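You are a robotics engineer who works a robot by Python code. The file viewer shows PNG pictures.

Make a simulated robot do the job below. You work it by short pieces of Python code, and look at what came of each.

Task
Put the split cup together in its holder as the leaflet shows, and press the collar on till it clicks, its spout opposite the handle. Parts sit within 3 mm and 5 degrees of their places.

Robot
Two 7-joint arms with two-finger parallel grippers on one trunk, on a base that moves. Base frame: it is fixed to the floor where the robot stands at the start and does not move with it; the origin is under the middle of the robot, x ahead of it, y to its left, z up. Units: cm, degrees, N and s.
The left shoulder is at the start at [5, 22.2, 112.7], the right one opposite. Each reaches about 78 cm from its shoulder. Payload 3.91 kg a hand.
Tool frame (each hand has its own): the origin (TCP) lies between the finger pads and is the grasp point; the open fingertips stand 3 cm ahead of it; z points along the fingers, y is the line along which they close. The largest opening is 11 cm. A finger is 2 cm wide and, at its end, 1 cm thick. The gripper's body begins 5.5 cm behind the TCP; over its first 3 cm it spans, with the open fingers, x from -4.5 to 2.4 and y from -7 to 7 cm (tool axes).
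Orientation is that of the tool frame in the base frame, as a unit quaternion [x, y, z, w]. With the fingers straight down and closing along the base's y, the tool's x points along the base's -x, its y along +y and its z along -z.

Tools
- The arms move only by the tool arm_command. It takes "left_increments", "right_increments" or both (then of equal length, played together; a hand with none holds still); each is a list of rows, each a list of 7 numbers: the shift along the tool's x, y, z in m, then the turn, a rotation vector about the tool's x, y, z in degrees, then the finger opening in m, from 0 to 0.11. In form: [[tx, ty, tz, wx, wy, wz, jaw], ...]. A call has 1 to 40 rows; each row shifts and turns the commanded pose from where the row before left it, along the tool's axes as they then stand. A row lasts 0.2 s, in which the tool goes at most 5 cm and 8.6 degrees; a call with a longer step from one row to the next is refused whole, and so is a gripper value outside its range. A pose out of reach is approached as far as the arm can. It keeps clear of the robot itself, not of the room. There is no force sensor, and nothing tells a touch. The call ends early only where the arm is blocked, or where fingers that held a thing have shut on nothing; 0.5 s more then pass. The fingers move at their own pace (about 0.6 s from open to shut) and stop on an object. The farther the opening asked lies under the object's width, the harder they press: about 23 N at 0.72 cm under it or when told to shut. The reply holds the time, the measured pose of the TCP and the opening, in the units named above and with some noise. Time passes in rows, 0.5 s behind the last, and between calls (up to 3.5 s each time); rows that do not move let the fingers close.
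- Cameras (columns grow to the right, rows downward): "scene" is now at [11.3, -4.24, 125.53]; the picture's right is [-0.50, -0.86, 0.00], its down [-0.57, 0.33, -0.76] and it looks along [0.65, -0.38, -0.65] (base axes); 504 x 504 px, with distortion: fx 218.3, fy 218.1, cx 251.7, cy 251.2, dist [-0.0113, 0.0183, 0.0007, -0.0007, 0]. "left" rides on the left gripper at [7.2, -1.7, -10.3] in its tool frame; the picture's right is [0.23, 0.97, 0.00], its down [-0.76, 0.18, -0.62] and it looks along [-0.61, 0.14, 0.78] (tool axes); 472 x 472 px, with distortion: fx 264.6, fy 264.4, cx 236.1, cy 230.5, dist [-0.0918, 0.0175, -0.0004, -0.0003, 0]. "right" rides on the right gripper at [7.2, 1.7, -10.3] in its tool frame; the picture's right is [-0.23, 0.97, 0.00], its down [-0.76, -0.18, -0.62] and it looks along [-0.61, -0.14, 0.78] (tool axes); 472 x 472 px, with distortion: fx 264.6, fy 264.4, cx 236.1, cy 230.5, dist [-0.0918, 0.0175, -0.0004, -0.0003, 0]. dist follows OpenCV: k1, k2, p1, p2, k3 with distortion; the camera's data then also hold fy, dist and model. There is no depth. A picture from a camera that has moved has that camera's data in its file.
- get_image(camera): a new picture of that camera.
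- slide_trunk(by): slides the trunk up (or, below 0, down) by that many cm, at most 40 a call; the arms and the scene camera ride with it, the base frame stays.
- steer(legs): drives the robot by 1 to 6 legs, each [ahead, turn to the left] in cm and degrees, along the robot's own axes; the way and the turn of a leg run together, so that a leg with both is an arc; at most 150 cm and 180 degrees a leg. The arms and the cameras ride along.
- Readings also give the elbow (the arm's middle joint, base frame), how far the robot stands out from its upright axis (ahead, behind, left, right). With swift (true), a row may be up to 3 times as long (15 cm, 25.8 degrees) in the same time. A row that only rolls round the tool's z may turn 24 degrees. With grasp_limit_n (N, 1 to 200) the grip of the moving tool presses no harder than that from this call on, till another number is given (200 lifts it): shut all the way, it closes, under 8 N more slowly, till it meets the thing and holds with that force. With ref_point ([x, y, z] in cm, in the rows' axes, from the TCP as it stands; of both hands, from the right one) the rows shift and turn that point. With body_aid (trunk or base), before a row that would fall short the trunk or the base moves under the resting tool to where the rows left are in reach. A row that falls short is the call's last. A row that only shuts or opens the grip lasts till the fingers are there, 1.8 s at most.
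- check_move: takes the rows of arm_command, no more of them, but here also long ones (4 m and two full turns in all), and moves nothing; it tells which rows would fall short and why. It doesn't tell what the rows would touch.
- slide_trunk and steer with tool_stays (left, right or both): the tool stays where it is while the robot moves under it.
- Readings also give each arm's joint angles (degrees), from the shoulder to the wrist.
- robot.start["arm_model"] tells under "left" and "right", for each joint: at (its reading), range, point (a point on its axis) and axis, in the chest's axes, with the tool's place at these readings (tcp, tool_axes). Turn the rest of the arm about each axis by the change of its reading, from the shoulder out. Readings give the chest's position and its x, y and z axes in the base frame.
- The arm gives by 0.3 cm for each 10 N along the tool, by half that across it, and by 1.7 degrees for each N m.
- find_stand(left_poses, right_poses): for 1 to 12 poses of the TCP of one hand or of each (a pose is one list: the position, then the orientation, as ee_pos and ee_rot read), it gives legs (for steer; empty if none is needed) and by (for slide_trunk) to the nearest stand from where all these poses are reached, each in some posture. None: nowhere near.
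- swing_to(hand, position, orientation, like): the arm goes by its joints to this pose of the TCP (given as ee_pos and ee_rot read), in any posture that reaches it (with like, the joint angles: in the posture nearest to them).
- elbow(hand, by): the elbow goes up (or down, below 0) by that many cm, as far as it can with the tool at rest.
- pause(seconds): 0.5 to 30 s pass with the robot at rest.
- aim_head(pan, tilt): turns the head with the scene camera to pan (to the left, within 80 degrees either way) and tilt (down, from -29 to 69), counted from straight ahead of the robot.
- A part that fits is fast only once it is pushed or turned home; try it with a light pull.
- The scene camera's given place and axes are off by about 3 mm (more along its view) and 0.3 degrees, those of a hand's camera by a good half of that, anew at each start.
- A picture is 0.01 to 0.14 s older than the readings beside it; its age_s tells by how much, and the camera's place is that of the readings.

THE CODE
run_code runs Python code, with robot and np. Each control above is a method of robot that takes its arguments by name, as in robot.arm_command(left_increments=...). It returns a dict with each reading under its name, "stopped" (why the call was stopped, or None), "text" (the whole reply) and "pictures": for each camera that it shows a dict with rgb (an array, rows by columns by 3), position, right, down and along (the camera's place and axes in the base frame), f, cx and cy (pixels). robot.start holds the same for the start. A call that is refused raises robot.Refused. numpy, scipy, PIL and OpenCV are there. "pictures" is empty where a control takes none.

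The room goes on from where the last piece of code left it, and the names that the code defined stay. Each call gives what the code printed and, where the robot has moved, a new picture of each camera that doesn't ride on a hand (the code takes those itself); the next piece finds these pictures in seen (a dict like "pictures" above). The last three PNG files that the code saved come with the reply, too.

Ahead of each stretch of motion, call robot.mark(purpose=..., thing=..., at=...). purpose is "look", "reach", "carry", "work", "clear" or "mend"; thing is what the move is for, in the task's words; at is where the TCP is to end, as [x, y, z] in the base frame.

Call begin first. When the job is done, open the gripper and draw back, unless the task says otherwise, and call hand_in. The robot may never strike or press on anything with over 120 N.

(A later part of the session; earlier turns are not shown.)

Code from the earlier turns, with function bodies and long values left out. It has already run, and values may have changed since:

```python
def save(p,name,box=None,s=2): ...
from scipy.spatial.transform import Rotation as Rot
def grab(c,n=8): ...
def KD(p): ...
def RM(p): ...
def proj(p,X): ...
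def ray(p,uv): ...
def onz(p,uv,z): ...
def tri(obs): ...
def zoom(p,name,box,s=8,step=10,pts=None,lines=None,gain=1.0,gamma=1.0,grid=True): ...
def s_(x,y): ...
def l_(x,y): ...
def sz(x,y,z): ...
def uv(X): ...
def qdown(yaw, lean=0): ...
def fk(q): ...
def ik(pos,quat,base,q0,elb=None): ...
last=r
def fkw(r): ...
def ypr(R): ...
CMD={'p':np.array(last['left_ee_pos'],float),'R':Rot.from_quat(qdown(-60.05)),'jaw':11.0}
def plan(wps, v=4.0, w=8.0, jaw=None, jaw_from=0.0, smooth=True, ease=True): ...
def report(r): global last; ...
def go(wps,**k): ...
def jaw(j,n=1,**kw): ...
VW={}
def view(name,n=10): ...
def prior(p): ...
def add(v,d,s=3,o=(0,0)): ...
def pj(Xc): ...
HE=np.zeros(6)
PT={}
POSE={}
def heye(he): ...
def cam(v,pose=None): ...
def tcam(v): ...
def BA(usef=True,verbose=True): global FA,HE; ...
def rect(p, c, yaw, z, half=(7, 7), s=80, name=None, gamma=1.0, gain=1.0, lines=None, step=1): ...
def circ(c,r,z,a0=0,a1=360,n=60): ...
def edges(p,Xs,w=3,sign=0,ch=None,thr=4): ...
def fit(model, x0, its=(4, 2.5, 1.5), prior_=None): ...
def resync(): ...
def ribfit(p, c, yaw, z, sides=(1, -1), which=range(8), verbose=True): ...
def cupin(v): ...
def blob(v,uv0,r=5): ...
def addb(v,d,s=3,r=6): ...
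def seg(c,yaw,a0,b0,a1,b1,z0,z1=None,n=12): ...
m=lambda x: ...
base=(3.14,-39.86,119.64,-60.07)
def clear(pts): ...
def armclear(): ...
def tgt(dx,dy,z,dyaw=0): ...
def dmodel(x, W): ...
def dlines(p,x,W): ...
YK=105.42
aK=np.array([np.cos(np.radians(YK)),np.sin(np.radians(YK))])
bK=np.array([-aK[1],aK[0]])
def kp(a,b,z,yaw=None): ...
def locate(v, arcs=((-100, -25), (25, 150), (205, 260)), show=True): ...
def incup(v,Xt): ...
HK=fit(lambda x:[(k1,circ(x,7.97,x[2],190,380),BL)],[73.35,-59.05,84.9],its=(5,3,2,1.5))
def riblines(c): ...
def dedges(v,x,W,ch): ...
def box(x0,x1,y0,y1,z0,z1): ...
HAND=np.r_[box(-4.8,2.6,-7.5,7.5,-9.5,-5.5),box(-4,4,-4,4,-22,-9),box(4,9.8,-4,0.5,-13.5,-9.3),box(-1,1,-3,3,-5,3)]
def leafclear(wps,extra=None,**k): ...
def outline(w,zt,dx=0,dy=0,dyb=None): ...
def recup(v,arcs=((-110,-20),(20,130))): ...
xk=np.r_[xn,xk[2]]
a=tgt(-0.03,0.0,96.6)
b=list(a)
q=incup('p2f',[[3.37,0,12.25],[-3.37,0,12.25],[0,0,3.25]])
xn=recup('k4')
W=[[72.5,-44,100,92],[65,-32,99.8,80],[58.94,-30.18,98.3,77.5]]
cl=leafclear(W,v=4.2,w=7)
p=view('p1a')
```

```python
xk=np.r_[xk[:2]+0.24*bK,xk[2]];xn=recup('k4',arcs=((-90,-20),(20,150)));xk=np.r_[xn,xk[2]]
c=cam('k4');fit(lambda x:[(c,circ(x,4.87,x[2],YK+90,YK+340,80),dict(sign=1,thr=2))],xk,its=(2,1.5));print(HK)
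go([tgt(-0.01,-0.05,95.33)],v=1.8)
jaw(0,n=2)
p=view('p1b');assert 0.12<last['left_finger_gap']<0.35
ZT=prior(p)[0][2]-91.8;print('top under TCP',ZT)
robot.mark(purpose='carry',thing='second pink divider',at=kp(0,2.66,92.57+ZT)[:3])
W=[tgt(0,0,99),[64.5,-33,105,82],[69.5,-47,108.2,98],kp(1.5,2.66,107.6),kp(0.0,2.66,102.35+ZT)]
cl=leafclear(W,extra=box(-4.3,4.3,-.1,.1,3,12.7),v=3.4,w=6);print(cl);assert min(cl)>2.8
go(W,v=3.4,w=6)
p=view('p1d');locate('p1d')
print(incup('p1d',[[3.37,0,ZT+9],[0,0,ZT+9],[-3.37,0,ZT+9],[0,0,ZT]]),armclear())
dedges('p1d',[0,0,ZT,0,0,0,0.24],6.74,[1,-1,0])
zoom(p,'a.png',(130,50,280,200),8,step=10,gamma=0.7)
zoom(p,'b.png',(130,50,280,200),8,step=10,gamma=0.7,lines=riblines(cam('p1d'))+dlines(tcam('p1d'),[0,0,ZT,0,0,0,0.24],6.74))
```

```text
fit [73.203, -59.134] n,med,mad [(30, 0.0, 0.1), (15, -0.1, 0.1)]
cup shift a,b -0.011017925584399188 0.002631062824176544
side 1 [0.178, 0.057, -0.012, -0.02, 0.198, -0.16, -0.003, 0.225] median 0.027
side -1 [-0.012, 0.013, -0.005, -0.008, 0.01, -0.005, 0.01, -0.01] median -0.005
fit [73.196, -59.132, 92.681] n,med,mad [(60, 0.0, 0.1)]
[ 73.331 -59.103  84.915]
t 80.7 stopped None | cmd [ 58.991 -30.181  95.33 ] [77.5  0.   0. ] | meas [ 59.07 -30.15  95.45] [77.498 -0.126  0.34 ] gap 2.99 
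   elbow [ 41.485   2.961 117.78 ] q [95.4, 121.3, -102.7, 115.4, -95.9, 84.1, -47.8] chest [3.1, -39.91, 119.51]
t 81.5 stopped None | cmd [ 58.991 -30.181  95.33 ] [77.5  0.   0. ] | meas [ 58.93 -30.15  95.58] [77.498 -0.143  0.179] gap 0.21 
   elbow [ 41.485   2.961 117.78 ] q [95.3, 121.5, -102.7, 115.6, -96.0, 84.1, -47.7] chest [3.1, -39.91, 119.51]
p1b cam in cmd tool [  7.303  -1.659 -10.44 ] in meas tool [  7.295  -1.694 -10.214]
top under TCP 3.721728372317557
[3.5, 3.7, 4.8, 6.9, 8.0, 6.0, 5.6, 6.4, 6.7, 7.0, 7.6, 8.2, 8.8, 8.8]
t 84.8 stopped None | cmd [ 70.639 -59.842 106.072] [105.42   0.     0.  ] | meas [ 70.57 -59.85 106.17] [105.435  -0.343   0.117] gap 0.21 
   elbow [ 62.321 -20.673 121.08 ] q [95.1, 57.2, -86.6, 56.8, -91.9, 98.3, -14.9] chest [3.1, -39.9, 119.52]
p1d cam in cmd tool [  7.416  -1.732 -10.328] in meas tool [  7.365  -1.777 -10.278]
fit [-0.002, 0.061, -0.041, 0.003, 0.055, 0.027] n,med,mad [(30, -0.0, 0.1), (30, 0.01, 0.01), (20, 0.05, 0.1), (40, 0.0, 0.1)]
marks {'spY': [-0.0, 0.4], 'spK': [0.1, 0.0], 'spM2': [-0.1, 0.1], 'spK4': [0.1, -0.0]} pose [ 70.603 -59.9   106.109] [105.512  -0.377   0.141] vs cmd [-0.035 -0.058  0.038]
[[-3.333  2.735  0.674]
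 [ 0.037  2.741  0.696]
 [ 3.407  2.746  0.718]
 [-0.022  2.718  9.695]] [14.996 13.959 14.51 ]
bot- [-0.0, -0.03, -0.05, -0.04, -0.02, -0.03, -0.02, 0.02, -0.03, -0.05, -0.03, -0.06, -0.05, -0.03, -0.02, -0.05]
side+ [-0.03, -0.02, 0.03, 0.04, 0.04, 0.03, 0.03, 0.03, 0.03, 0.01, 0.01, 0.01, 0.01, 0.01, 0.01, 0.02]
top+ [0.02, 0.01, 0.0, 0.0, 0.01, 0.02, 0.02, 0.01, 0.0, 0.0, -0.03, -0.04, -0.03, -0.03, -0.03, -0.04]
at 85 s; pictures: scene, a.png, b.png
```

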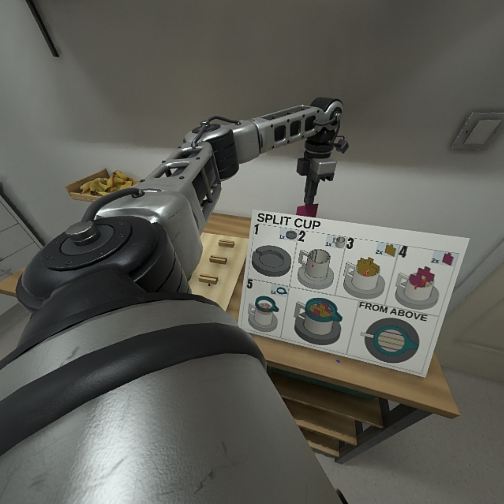

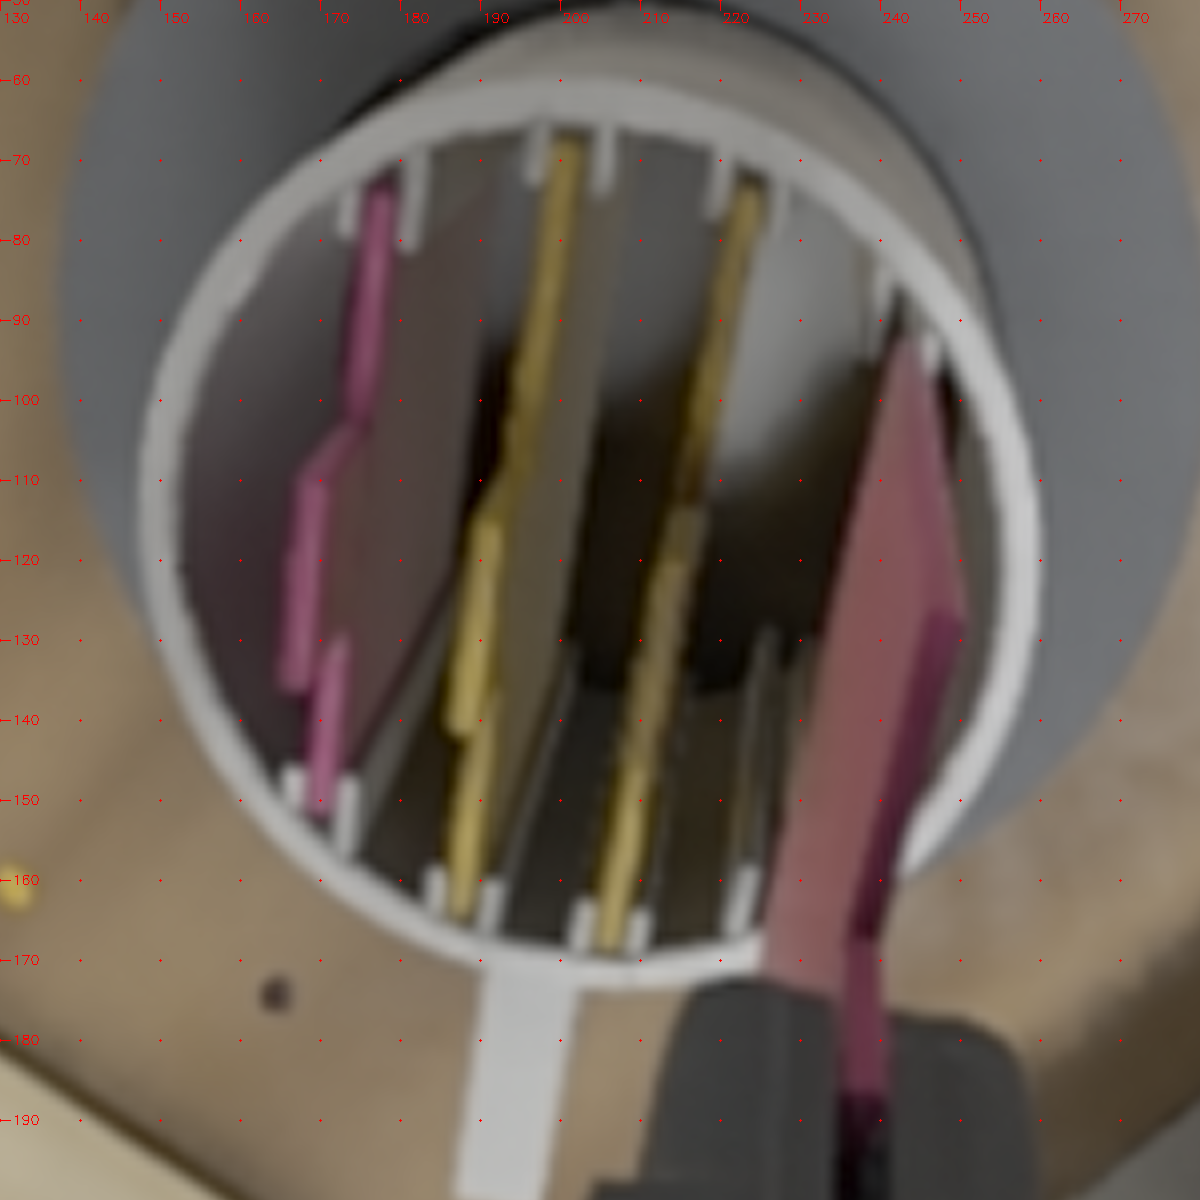

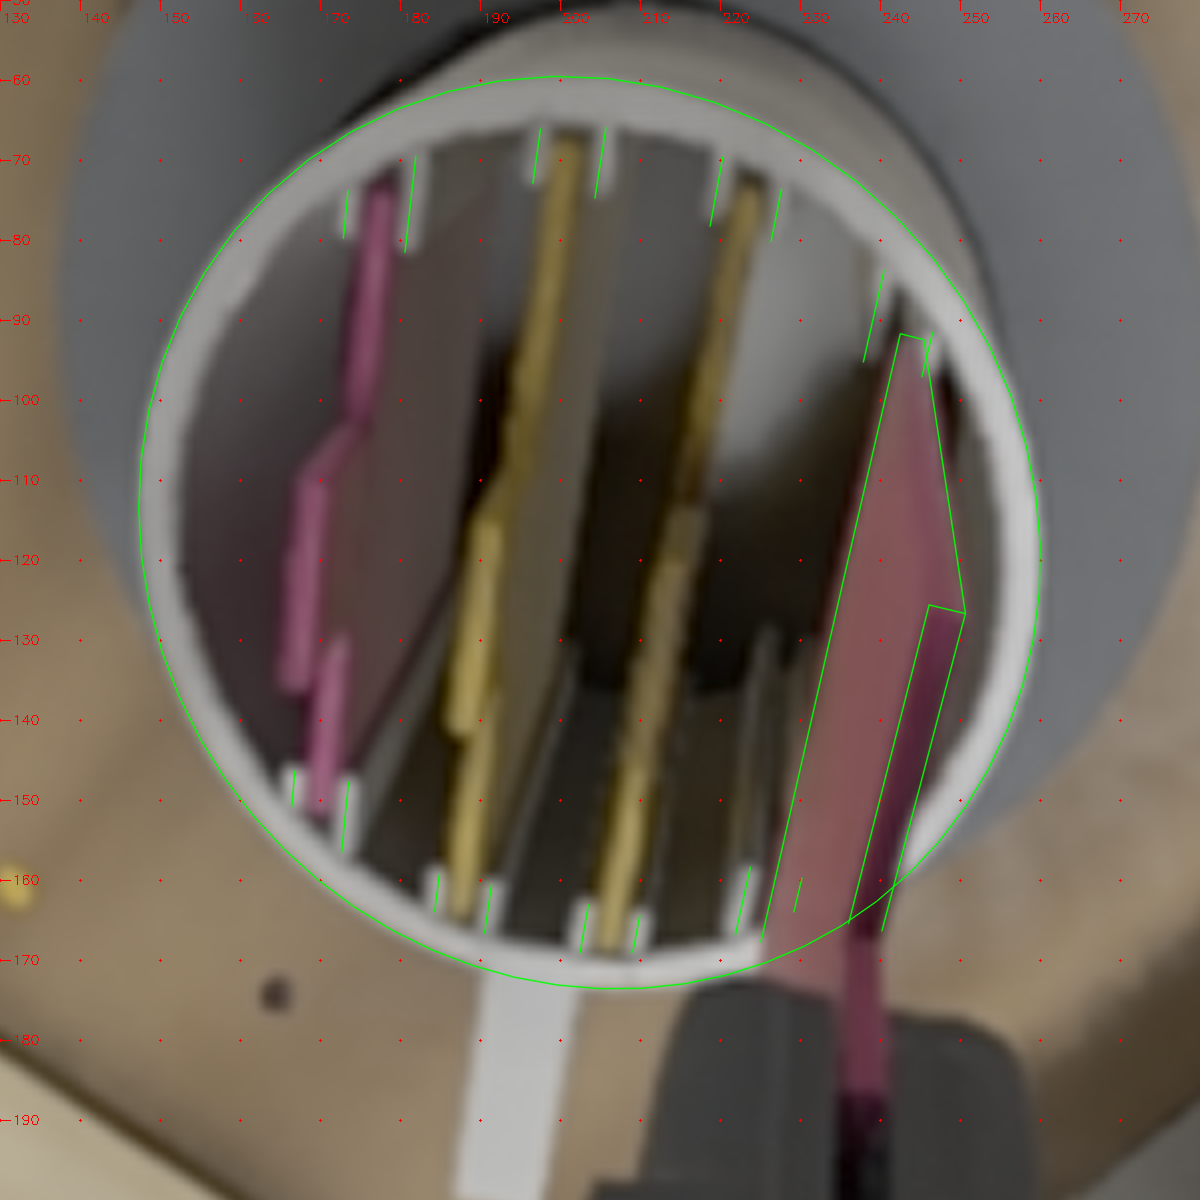

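```python
z=CMD['p'][2]
a=tgt(0.05,-0.075,z-0.4);b=list(a);b[2]=z-1.9
go([a,b],v=0.5)
p=view('p1e');locate('p1e');q=incup('p1e',[[3.37,0,ZT+9],[-3.37,0,ZT+9],[0,0,ZT]]);print(q)
dedges('p1e',[0,0,ZT,0,0,0,0.24],6.74,[1,-1,0])
zoom(p,'a.png',(130,50,280,200),8,step=10,gamma=0.7,lines=dlines(tcam('p1e'),[0,0,ZT,0,0,0,0.24],6.74)[3:])
for e in (115,116,117):
    qq,err,pts=ik(kp(0,2.66,96.3)[:3],qdown(105.5),base,np.array(last['left_joint angles']),elb=e);print(e,clear(pts))
```

```text
t 86.0 stopped None | cmd [ 70.724 -59.87  104.172] [105.42   0.     0.  ] | meas [ 70.78 -59.76 104.19] [105.435  -0.343   0.117] gap 0.21 
   elbow [ 61.766 -20.617 120.21 ] q [92.8, 57.7, -86.7, 57.2, -91.8, 96.0, -14.9] chest [3.1, -39.9, 119.51]
p1e cam in cmd tool [  7.34   -1.789 -10.278] in meas tool [  7.37   -1.683 -10.308]
fit [-0.049, 0.023, 0.038, -0.029, -0.019, -0.007] n,med,mad [(29, 0.02, 0.1), (29, 0.02, 0.1), (15, -0.0, 0.1), (40, -0.09, 0.1)]
marks {'spY': [-0.0, 0.3], 'spK': [-0.0, 0.1], 'spM2': [-0.1, 0.1], 'spK4': [-0.1, -0.0]} pose [ 70.713 -59.847 104.238] [105.49   -0.323   0.123] vs cmd [-0.011  0.023  0.066]
[[-3.323  2.613 -1.195]
 [ 3.417  2.621 -1.157]
 [-0.004  2.598  7.824]]
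bot- [0.02, 0.02, -0.01, 0.02, 0.01, -0.0, -0.01, -0.03, -0.03, -0.03, -0.03, -0.03, -0.02, -0.0, -0.0, 0.08]
side+ [0.13, 0.08, 0.05, 0.02, 0.01, 0.01, 0.03, 0.04, 0.04, 0.05, 0.05, 0.04, 0.02, 0.01, 0.02, 0.02]
top+ [0.02, 0.02, 0.01, 0.01, 0.03, 0.01, 0.01, 0.01, -0.01, 0.01, 0.02, 0.01, 0.01, -0.01, nan, nan]
115 [10.579  7.116  7.296]
116 [11.246  7.905  8.033]
117 [11.925  8.67   8.759]
at 86 s; pictures: scene, a.png
```

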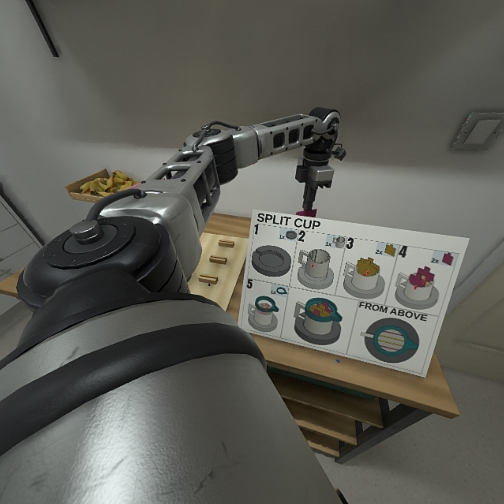

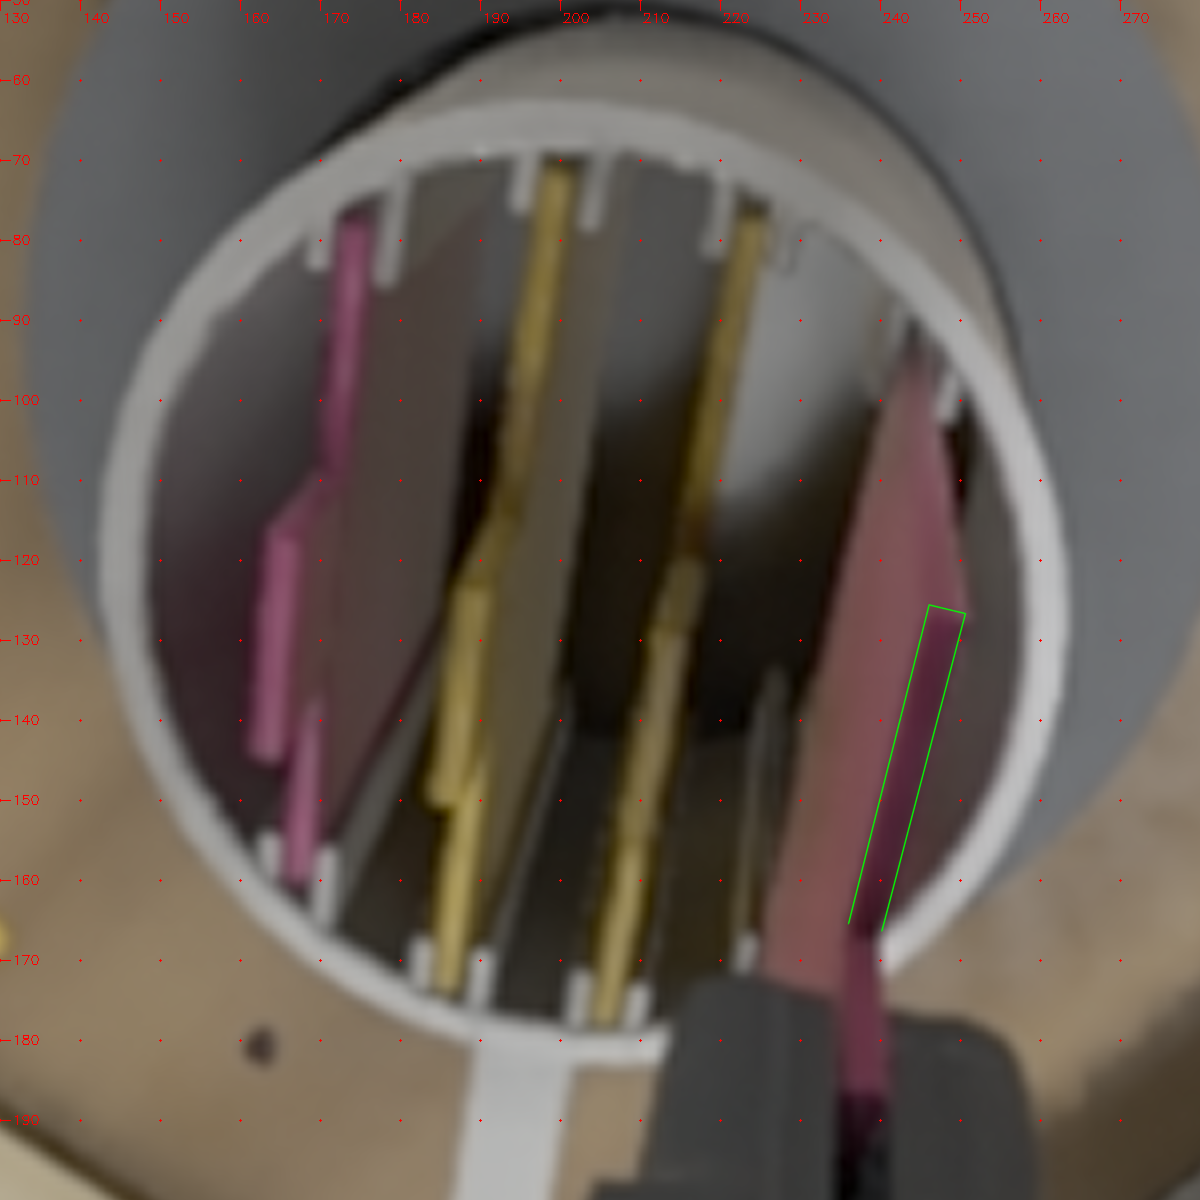

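```python
z=CMD['p'][2]-7.824-0.14
a=tgt(0.02,0.03,z+0.8);b=list(a);b[2]=z
go([a,b],v=1.4)
p=view('p1f');locate('p1f',arcs=((-90,-25),(25,110)));q=incup('p1f',[[3.37,0,ZT+9],[-3.37,0,ZT+9],[0,0,ZT]]);print(q,armclear())
zoom(p,'a.png',(80,45,300,245),6,step=10,gamma=0.7,lines=dlines(tcam('p1f'),[0,0,ZT,0,0,0,0.24],6.74)[3:])
assert q[2,2]<0.0
robot.mark(purpose='clear',thing='second pink divider',at=tgt(0,0,99.5)[:3])
jaw(1.22)
go([tgt(0,0,99.5)],v=2.5)
p=view('k5');locate('k5',arcs=())
c=cam('k5');xn=fit(lambda x:[(c,circ(x,4.87,x[2],YK+90,YK+340,80),dict(sign=1,thr=2))],xk,its=(5,3,2,1.5));print((xn-xk)[:2]@aK,(xn-xk)[:2]@bK)
zoom(p,'b.png',(90,40,310,240),6,step=10,gamma=0.7,lines=riblines(cam('k5')))
zoom(VW['c1'],'c.png',(305,80,445,225),9,step=10,gamma=0.7)
```

```text
t 87.8 stopped None | cmd [ 70.701 -59.897  96.208] [105.42   0.     0.  ] | meas [ 70.8  -60.03  96.29] [105.435  -0.343   0.117] gap 0.21 
   elbow [ 62.128 -20.726 117.78 ] q [83.4, 57.4, -87.5, 56.9, -91.4, 85.9, -15.0] chest [3.1, -39.9, 119.51]
p1f cam in cmd tool [  7.487  -1.71  -10.232] in meas tool [  7.272  -1.627 -10.197]
fit [-0.097, 0.102, 0.05, 0.075, -0.306, -0.01] n,med,mad [(12, -0.05, 0.1), (27, -0.0, 0.09), (40, 0.08, 0.1)]
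marks {'spY': [0.3, -0.1], 'spM2': [0.4, 0.1], 'spK4': [0.1, 0.2]} pose [ 70.65  -59.955  96.293] [105.461  -0.362  -0.242] vs cmd [-0.051 -0.058  0.085]
[[-3.402  2.623 -9.142]
 [ 3.338  2.628 -9.099]
 [-0.089  2.664 -0.121]] [12.067  9.018  9.128]
t 88.5 stopped None | cmd [ 70.701 -59.897  96.208] [105.42   0.     0.  ] | meas [ 70.81 -60.03  96.27] [105.527  -0.321  -0.044] gap 1.22 
   elbow [ 62.128 -20.726 117.78 ] q [83.3, 57.4, -87.4, 56.8, -91.4, 85.8, -15.0] chest [3.1, -39.9, 119.51]
t 89.3 stopped None | cmd [ 70.701 -59.897  99.5  ] [105.42   0.     0.  ] | meas [ 70.73 -60.01  99.66] [105.527  -0.321  -0.044] gap 1.22 
   elbow [ 62.158 -20.531 118.74 ] q [87.0, 57.9, -86.6, 57.6, -91.8, 90.1, -14.7] chest [3.09, -39.9, 119.51]
k5 cam in cmd tool [  7.453  -1.927 -10.3  ] in meas tool [  7.284  -1.923 -10.18 ]
fit [-0.078, 0.07, 0.019, 0.039, -0.014, -0.014] n,med,mad [(40, -0.01, 0.1)]
marks {'spY': [0.2, 0.2], 'spM2': [-0.1, 0.2], 'spK4': [-0.1, -0.1]} pose [ 70.732 -59.957  99.613] [105.51   -0.314  -0.013] vs cmd [ 0.032 -0.06   0.113]
fit [73.244, -59.139, 92.705] n,med,mad [(75, 0.0, 0.1)]
-0.014984598962650442 -0.03838212298868572
at 89 s; pictures: scene, a.png, b.png, c.png
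```

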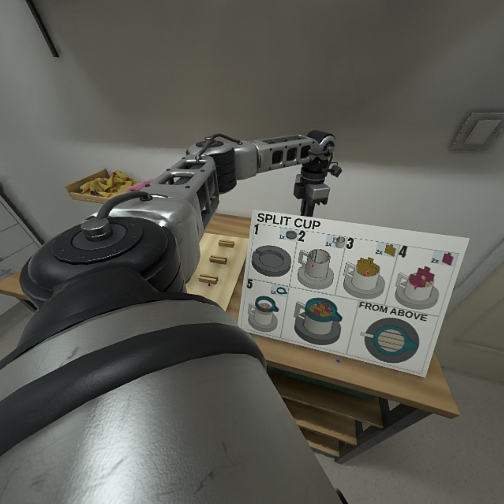

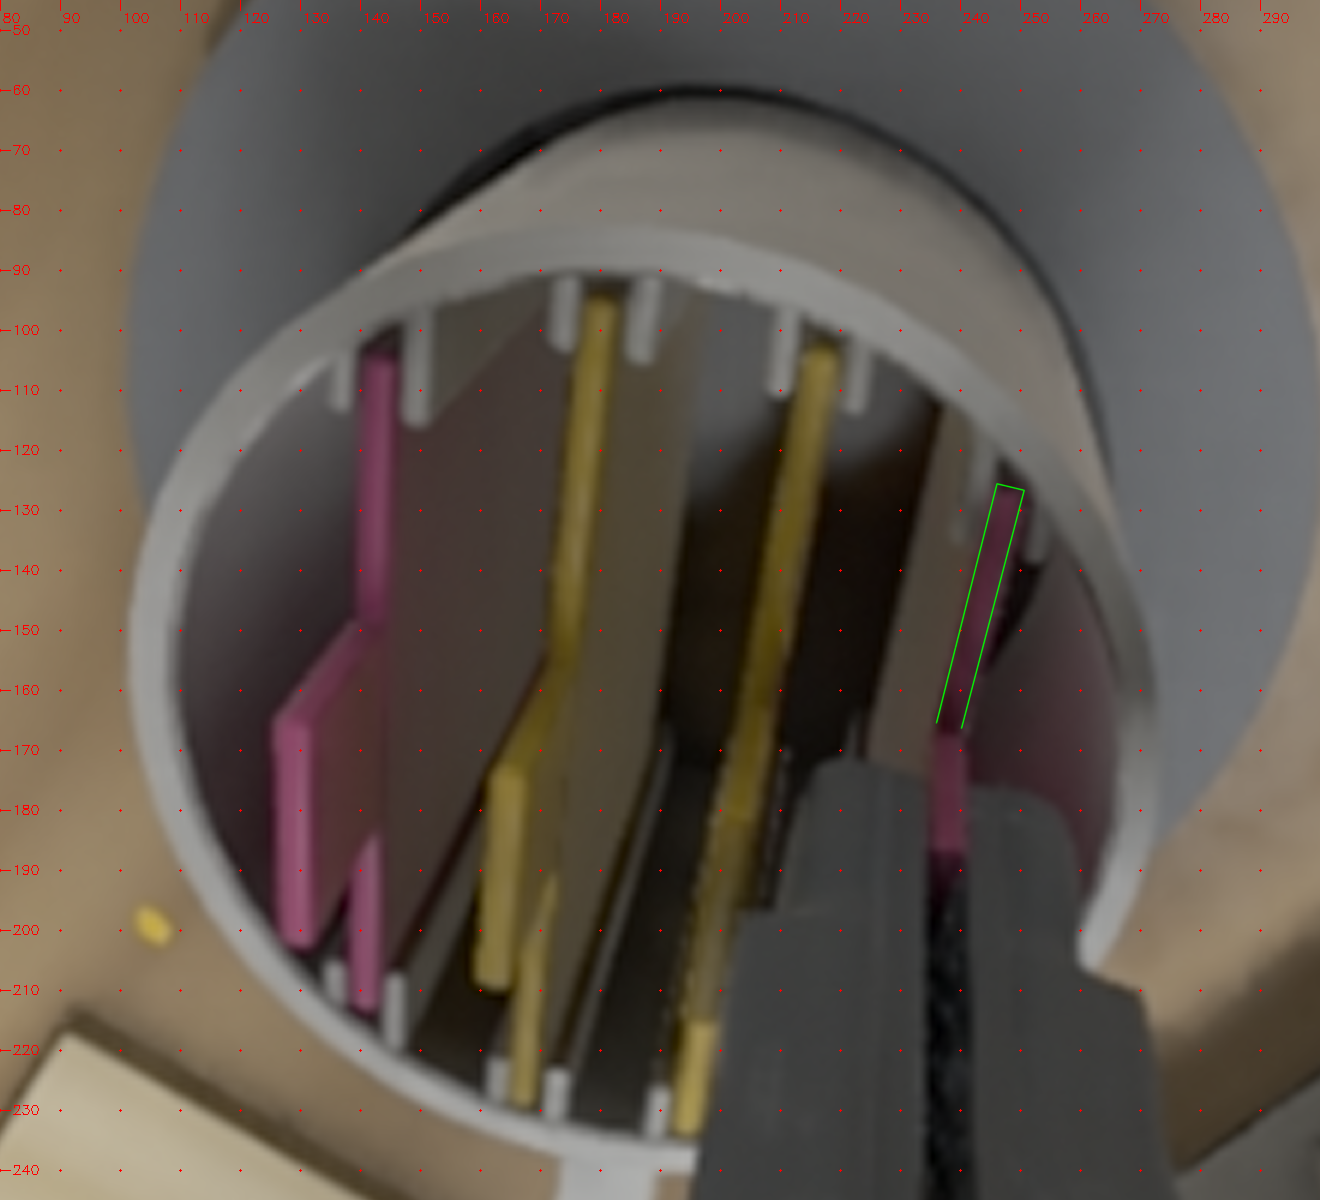

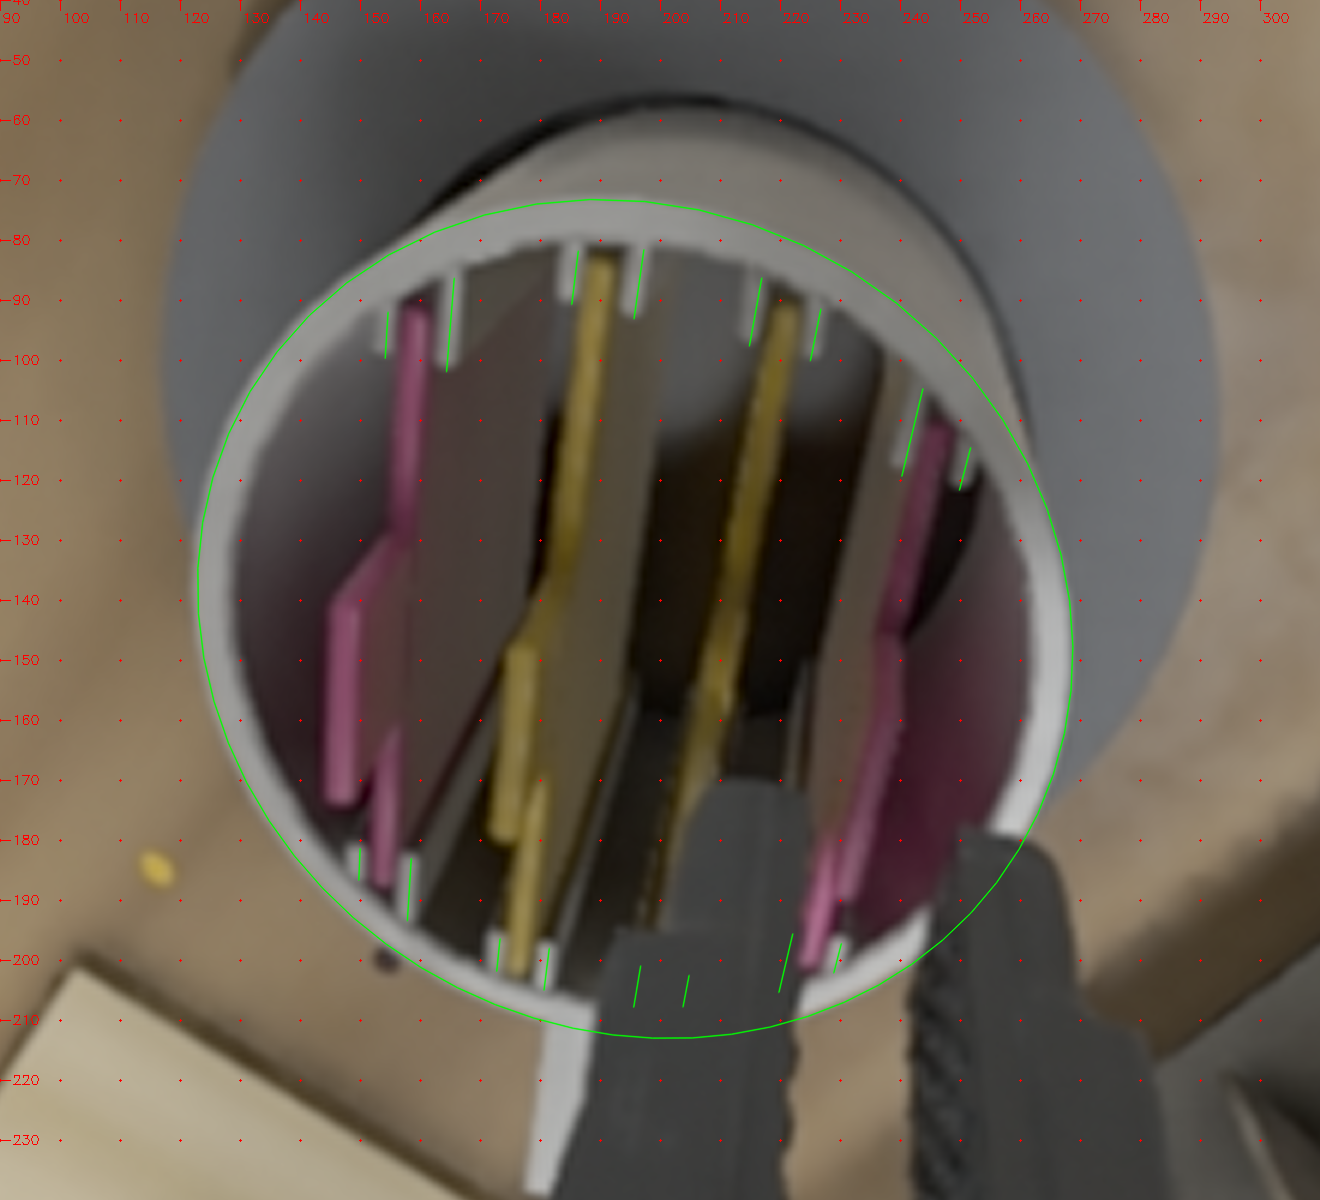

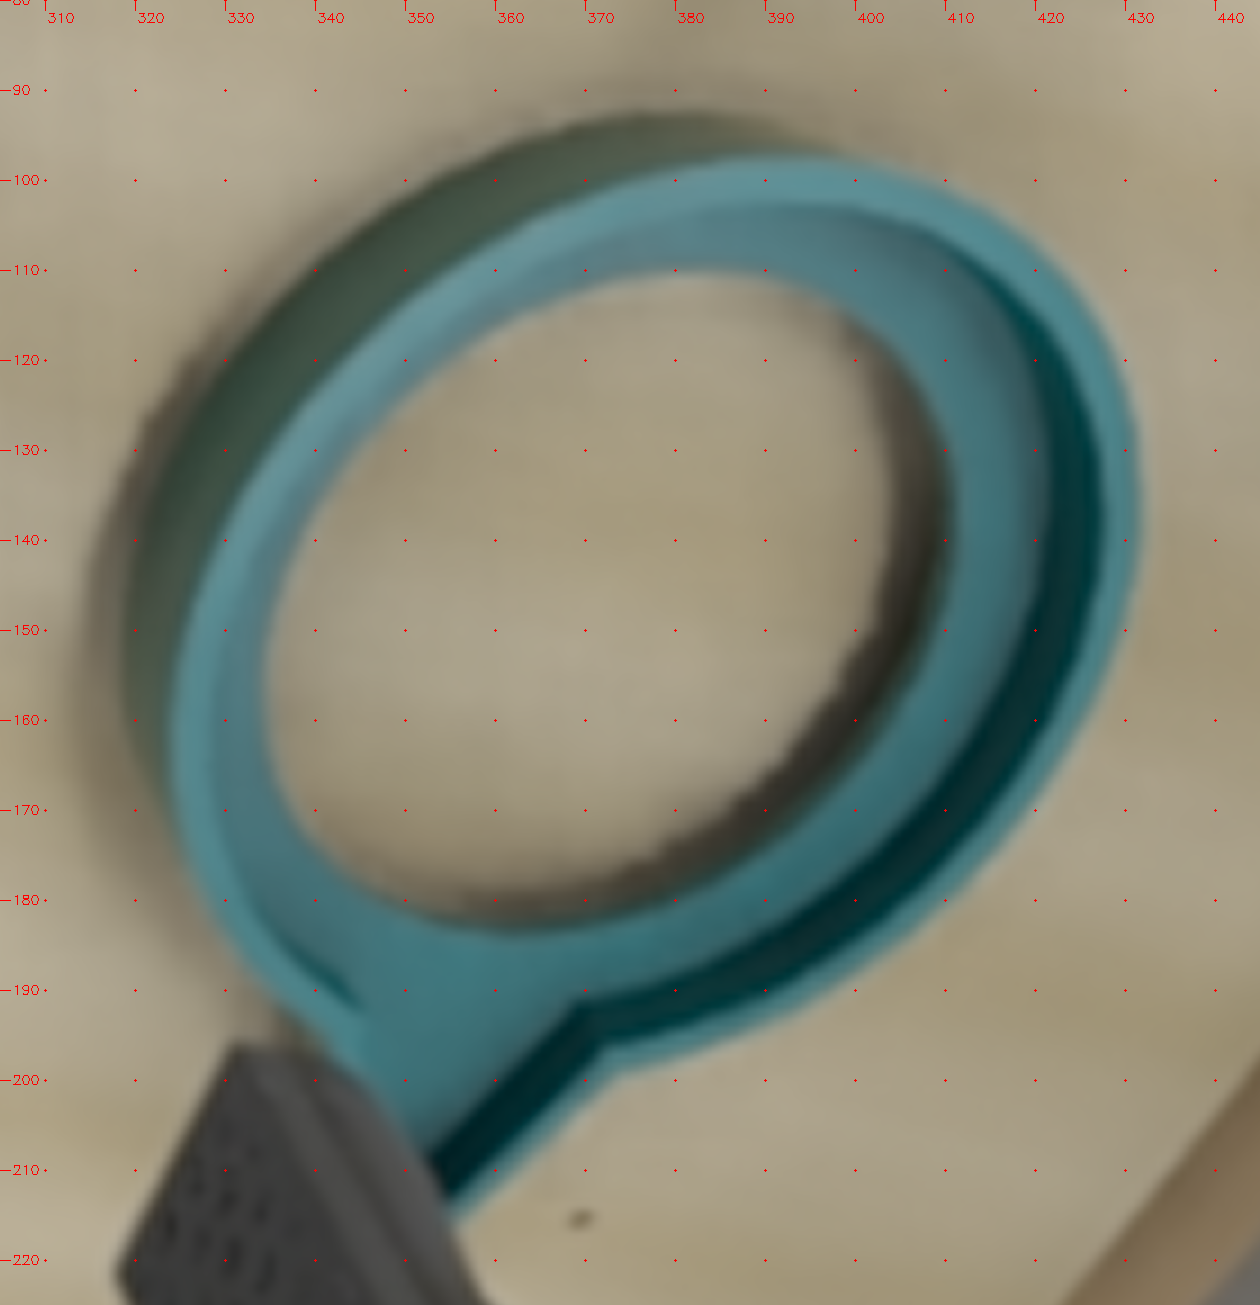

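```python
xk=np.r_[xn[:2],xk[2]]
add('y1a',dict(trayFR=(957,119),P1topR=(308,231),P1tabR=(267,384),P1tabL=(275,489)));
sv={k:POSE[k] for k in POSE};he=HE.copy();pt=dict(PT);BA(True,False);py=POSE['y1a'];POSE.update(sv);HE=he;PT.update(pt);POSE['y1a']=py
c1,t1,l0,l1,m1,ya=[cam(v) for v in ('c1','t1','L0','L1','m1','y1a')]
TE=dict(ch=[-1,0,1],thr=3)
def m(x):
    R,zt,ri_,zf=x[2:6]
    return [(c1,circ(x,R,zt,95,400),TE),(c1,circ(x,R,82.8,-90,20,25),dict(ch=[-1,1,0],thr=1.5)),(c1,circ(x,ri_,zf,220,400),TE),
            (l0,circ(x,R,zt,-50,40,25),TE),(l0,circ(x,R,zt,100,170,25),TE),(ya,circ(x,R,zt,-110,40,40),TE),(t1,circ(x,R,zt,-100,40,40),TE),(ya,circ(x,ri_,zf,-130,100,40),TE),(t1,circ(x,ri_,zf,-50,100,40),TE)]
xl=fit(m,[61.2,-19.5,5.3,85.0,3.8,83.9],its=(5,3,2,1.5))
zoom(c1,'a.png',(305,80,445,225),8,step=10,gamma=0.7,lines=[proj(c1,circ(xl,xl[2],xl[3])),proj(c1,circ(xl,xl[2],82.8)),proj(c1,circ(xl,xl[4],xl[5]))])
rect(l0,xl,70,xl[3],half=(10,6),s=70,name='b.png',gamma=0.7);rect(t1,xl,70,xl[3],half=(10,6),s=70,name='c.png',gamma=0.7);
```

```text
HE [ 0.037  0.114  0.232 -0.043  0.108 -0.018] sd [0.031 0.024 0.141 0.064 0.086 0.065] finger [0.938 2.878] cost 41.8
fit [60.877, -19.089, 5.385, 85.135, 3.971, 83.894] n,med,mad [(58, 0.06, 0.09), (25, -0.3, 0.3), (60, -0.0, 0.09), (25, 0.13, 0.19), (24, -0.02, 0.22), (37, 0.0, 0.06), (40, 0.17, 0.17), (40, 0.07, 0.08), (40, -0.1, 0.11)]
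at 89 s; pictures: a.png, b.png, c.png
```

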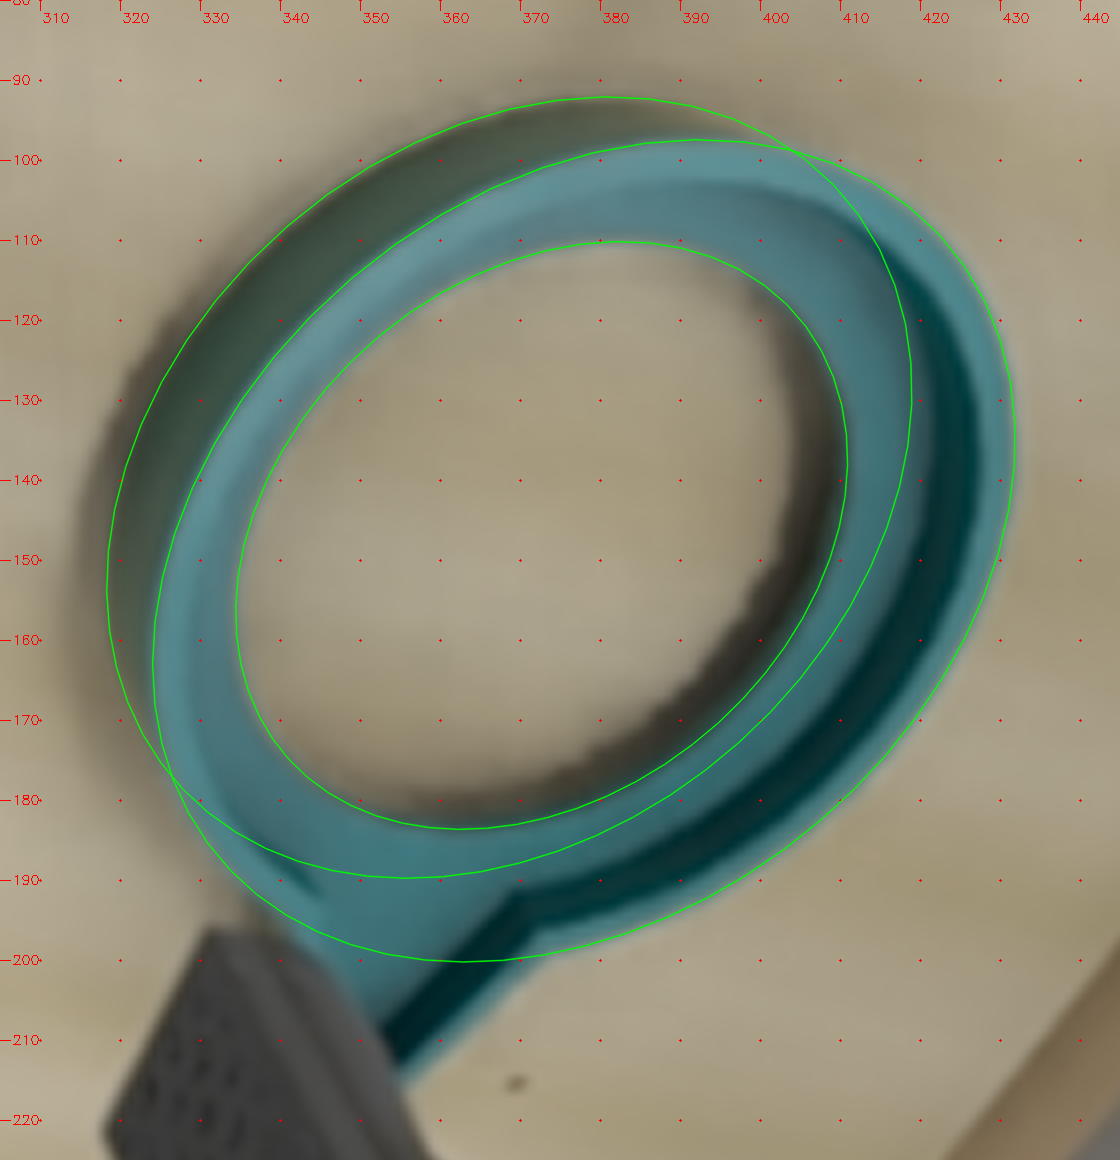

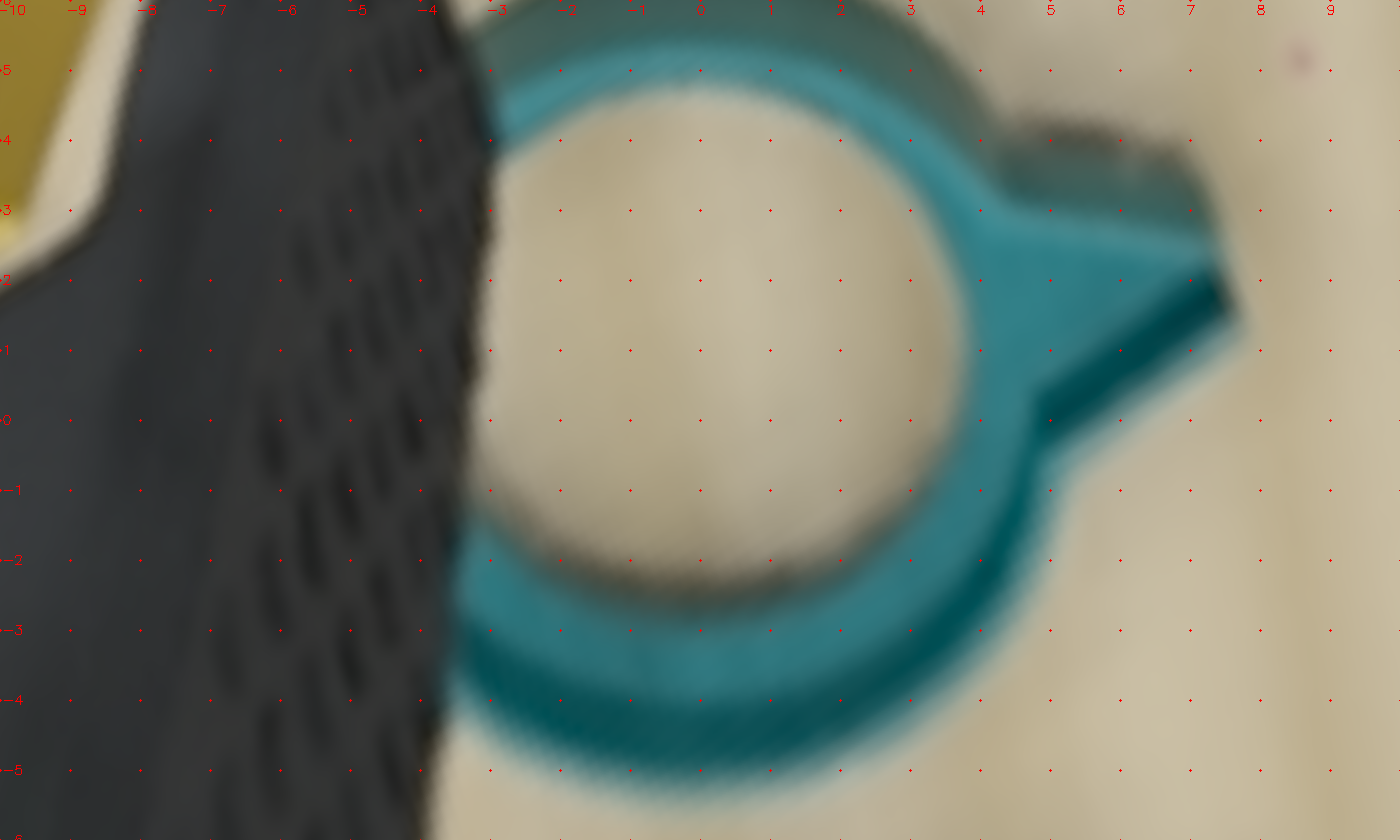

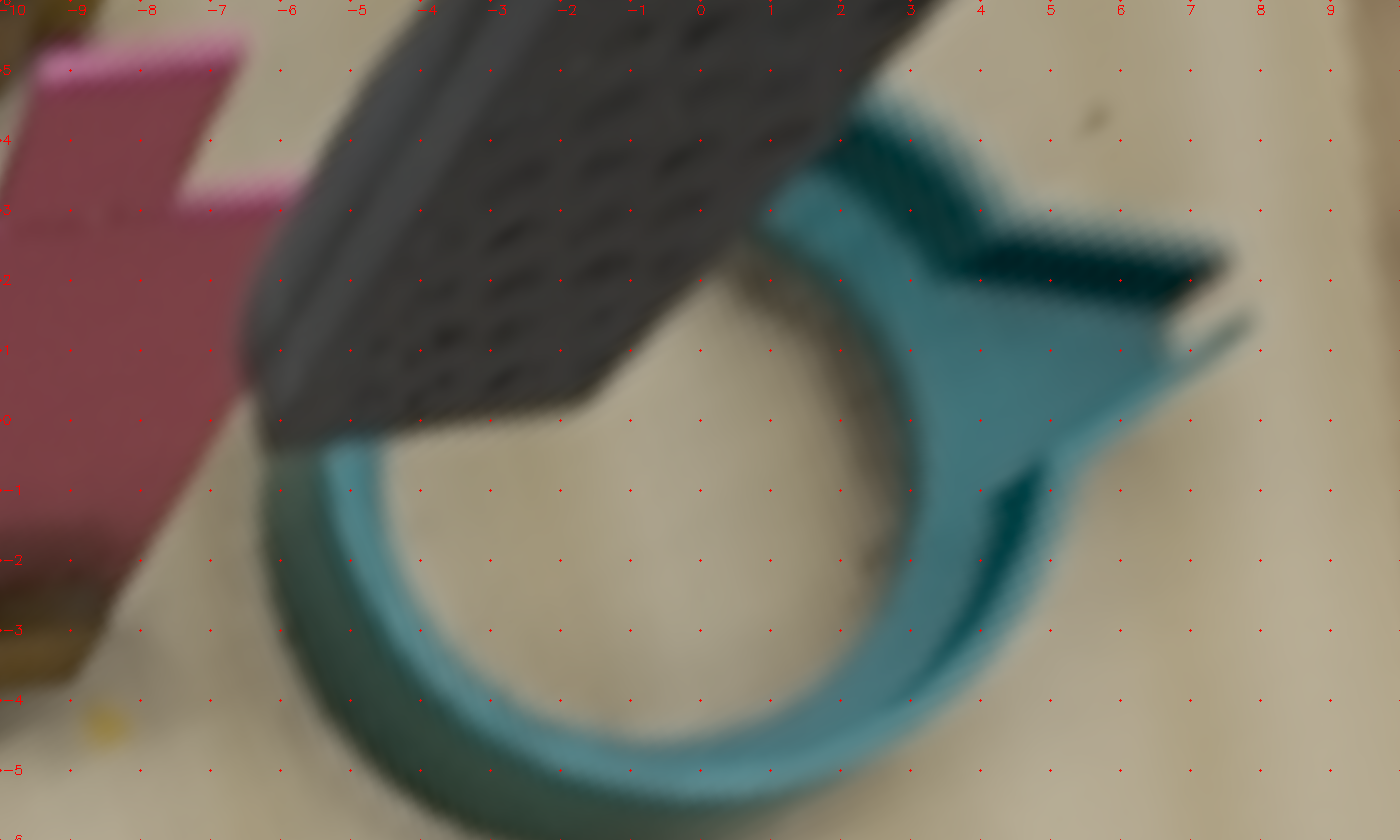

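```python
W=[[70.5,-44,100,160],[64,-27,97,225],[60.95,-19.5,92,260],[60.88,-19.09,88.6,264]]
HAND=np.r_[HAND,box(-1,1,-7,7,-5,3)]
cl=leafclear(W,v=4,w=8.4);print(cl);assert min(cl)>3
robot.mark(purpose='reach',thing='collar',at=[60.88,-19.09,86.1])
go(W,v=4,w=8.4,jaw=11)
p=view('l1');print(prior(p)[0],ypr(prior(p)[1]));tc=tcam('l1')
def collin(v,z0,its=(8,4,2,1.5),x0=(0,0)):
    tc=tcam(v)
    def m(x):
        R=Rot.from_euler('xy',x[3:5],degrees=True);f=lambda r,dz,a0,a1,n:R.apply(circ([0,0],r,dz,a0,a1,n))+x[:3]
        return [(tc,f(5.38,0,27,72,25),TE),(tc,f(5.38,0,-72,-27,25),TE),(tc,f(5.38,0,125,245,50),TE),(tc,f(3.97,1.24,-85,85,50),TE)]
    return fit(m,[*x0,z0,0,0],its=its,prior_=lambda x:x[3:5]/0.5)
xt=collin('l1',3.5)
zoom(p,'a.png',(90,20,390,300),4.5,step=20,gamma=0.7,lines=[proj(tc,circ(xt,5.38,xt[2])),proj(tc,circ(xt,3.97,xt[2]+1.24))])
rect(tc,xt,0,xt[2],half=(9,7),s=80,name='b.png',gamma=0.7,lines=[[[3,0],[9,0]]]);
```

```text
[7.9, 7.4, 7.0, 6.9, 6.8, 7.0, 7.2, 7.4, 7.2, 7.1, 7.2, 7.6, 8.3, 9.5, 11.1, 13.1, 15.1, 17.1, 18.5, 18.6, 18.4]
t 94.0 stopped None | cmd [ 60.88 -19.09  88.6 ] [-96.   0.   0.] | meas [ 60.81 -19.24  88.72] [-96.162   0.315  -0.179] gap 10.98 
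   elbow [ 38.61    3.589 119.67 ] q [86.1, 127.3, -111.7, 101.0, -92.9, 65.5, 117.8] chest [3.1, -39.91, 119.51]
l1 cam in cmd tool [  7.139  -1.535 -10.42 ] in meas tool [  7.347  -1.533 -10.255]
[ 60.88  -19.151  88.707] [-96.183   0.43   -0.138]
fit [-0.208, -0.011, 3.566, -0.056, -0.226] n,med,mad [(25, 0.1, 0.1), (25, 0.0, 0.1), (50, 0.0, 0.05), (50, -0.1, 0.1)]
at 94 s; pictures: scene, a.png, b.png
```

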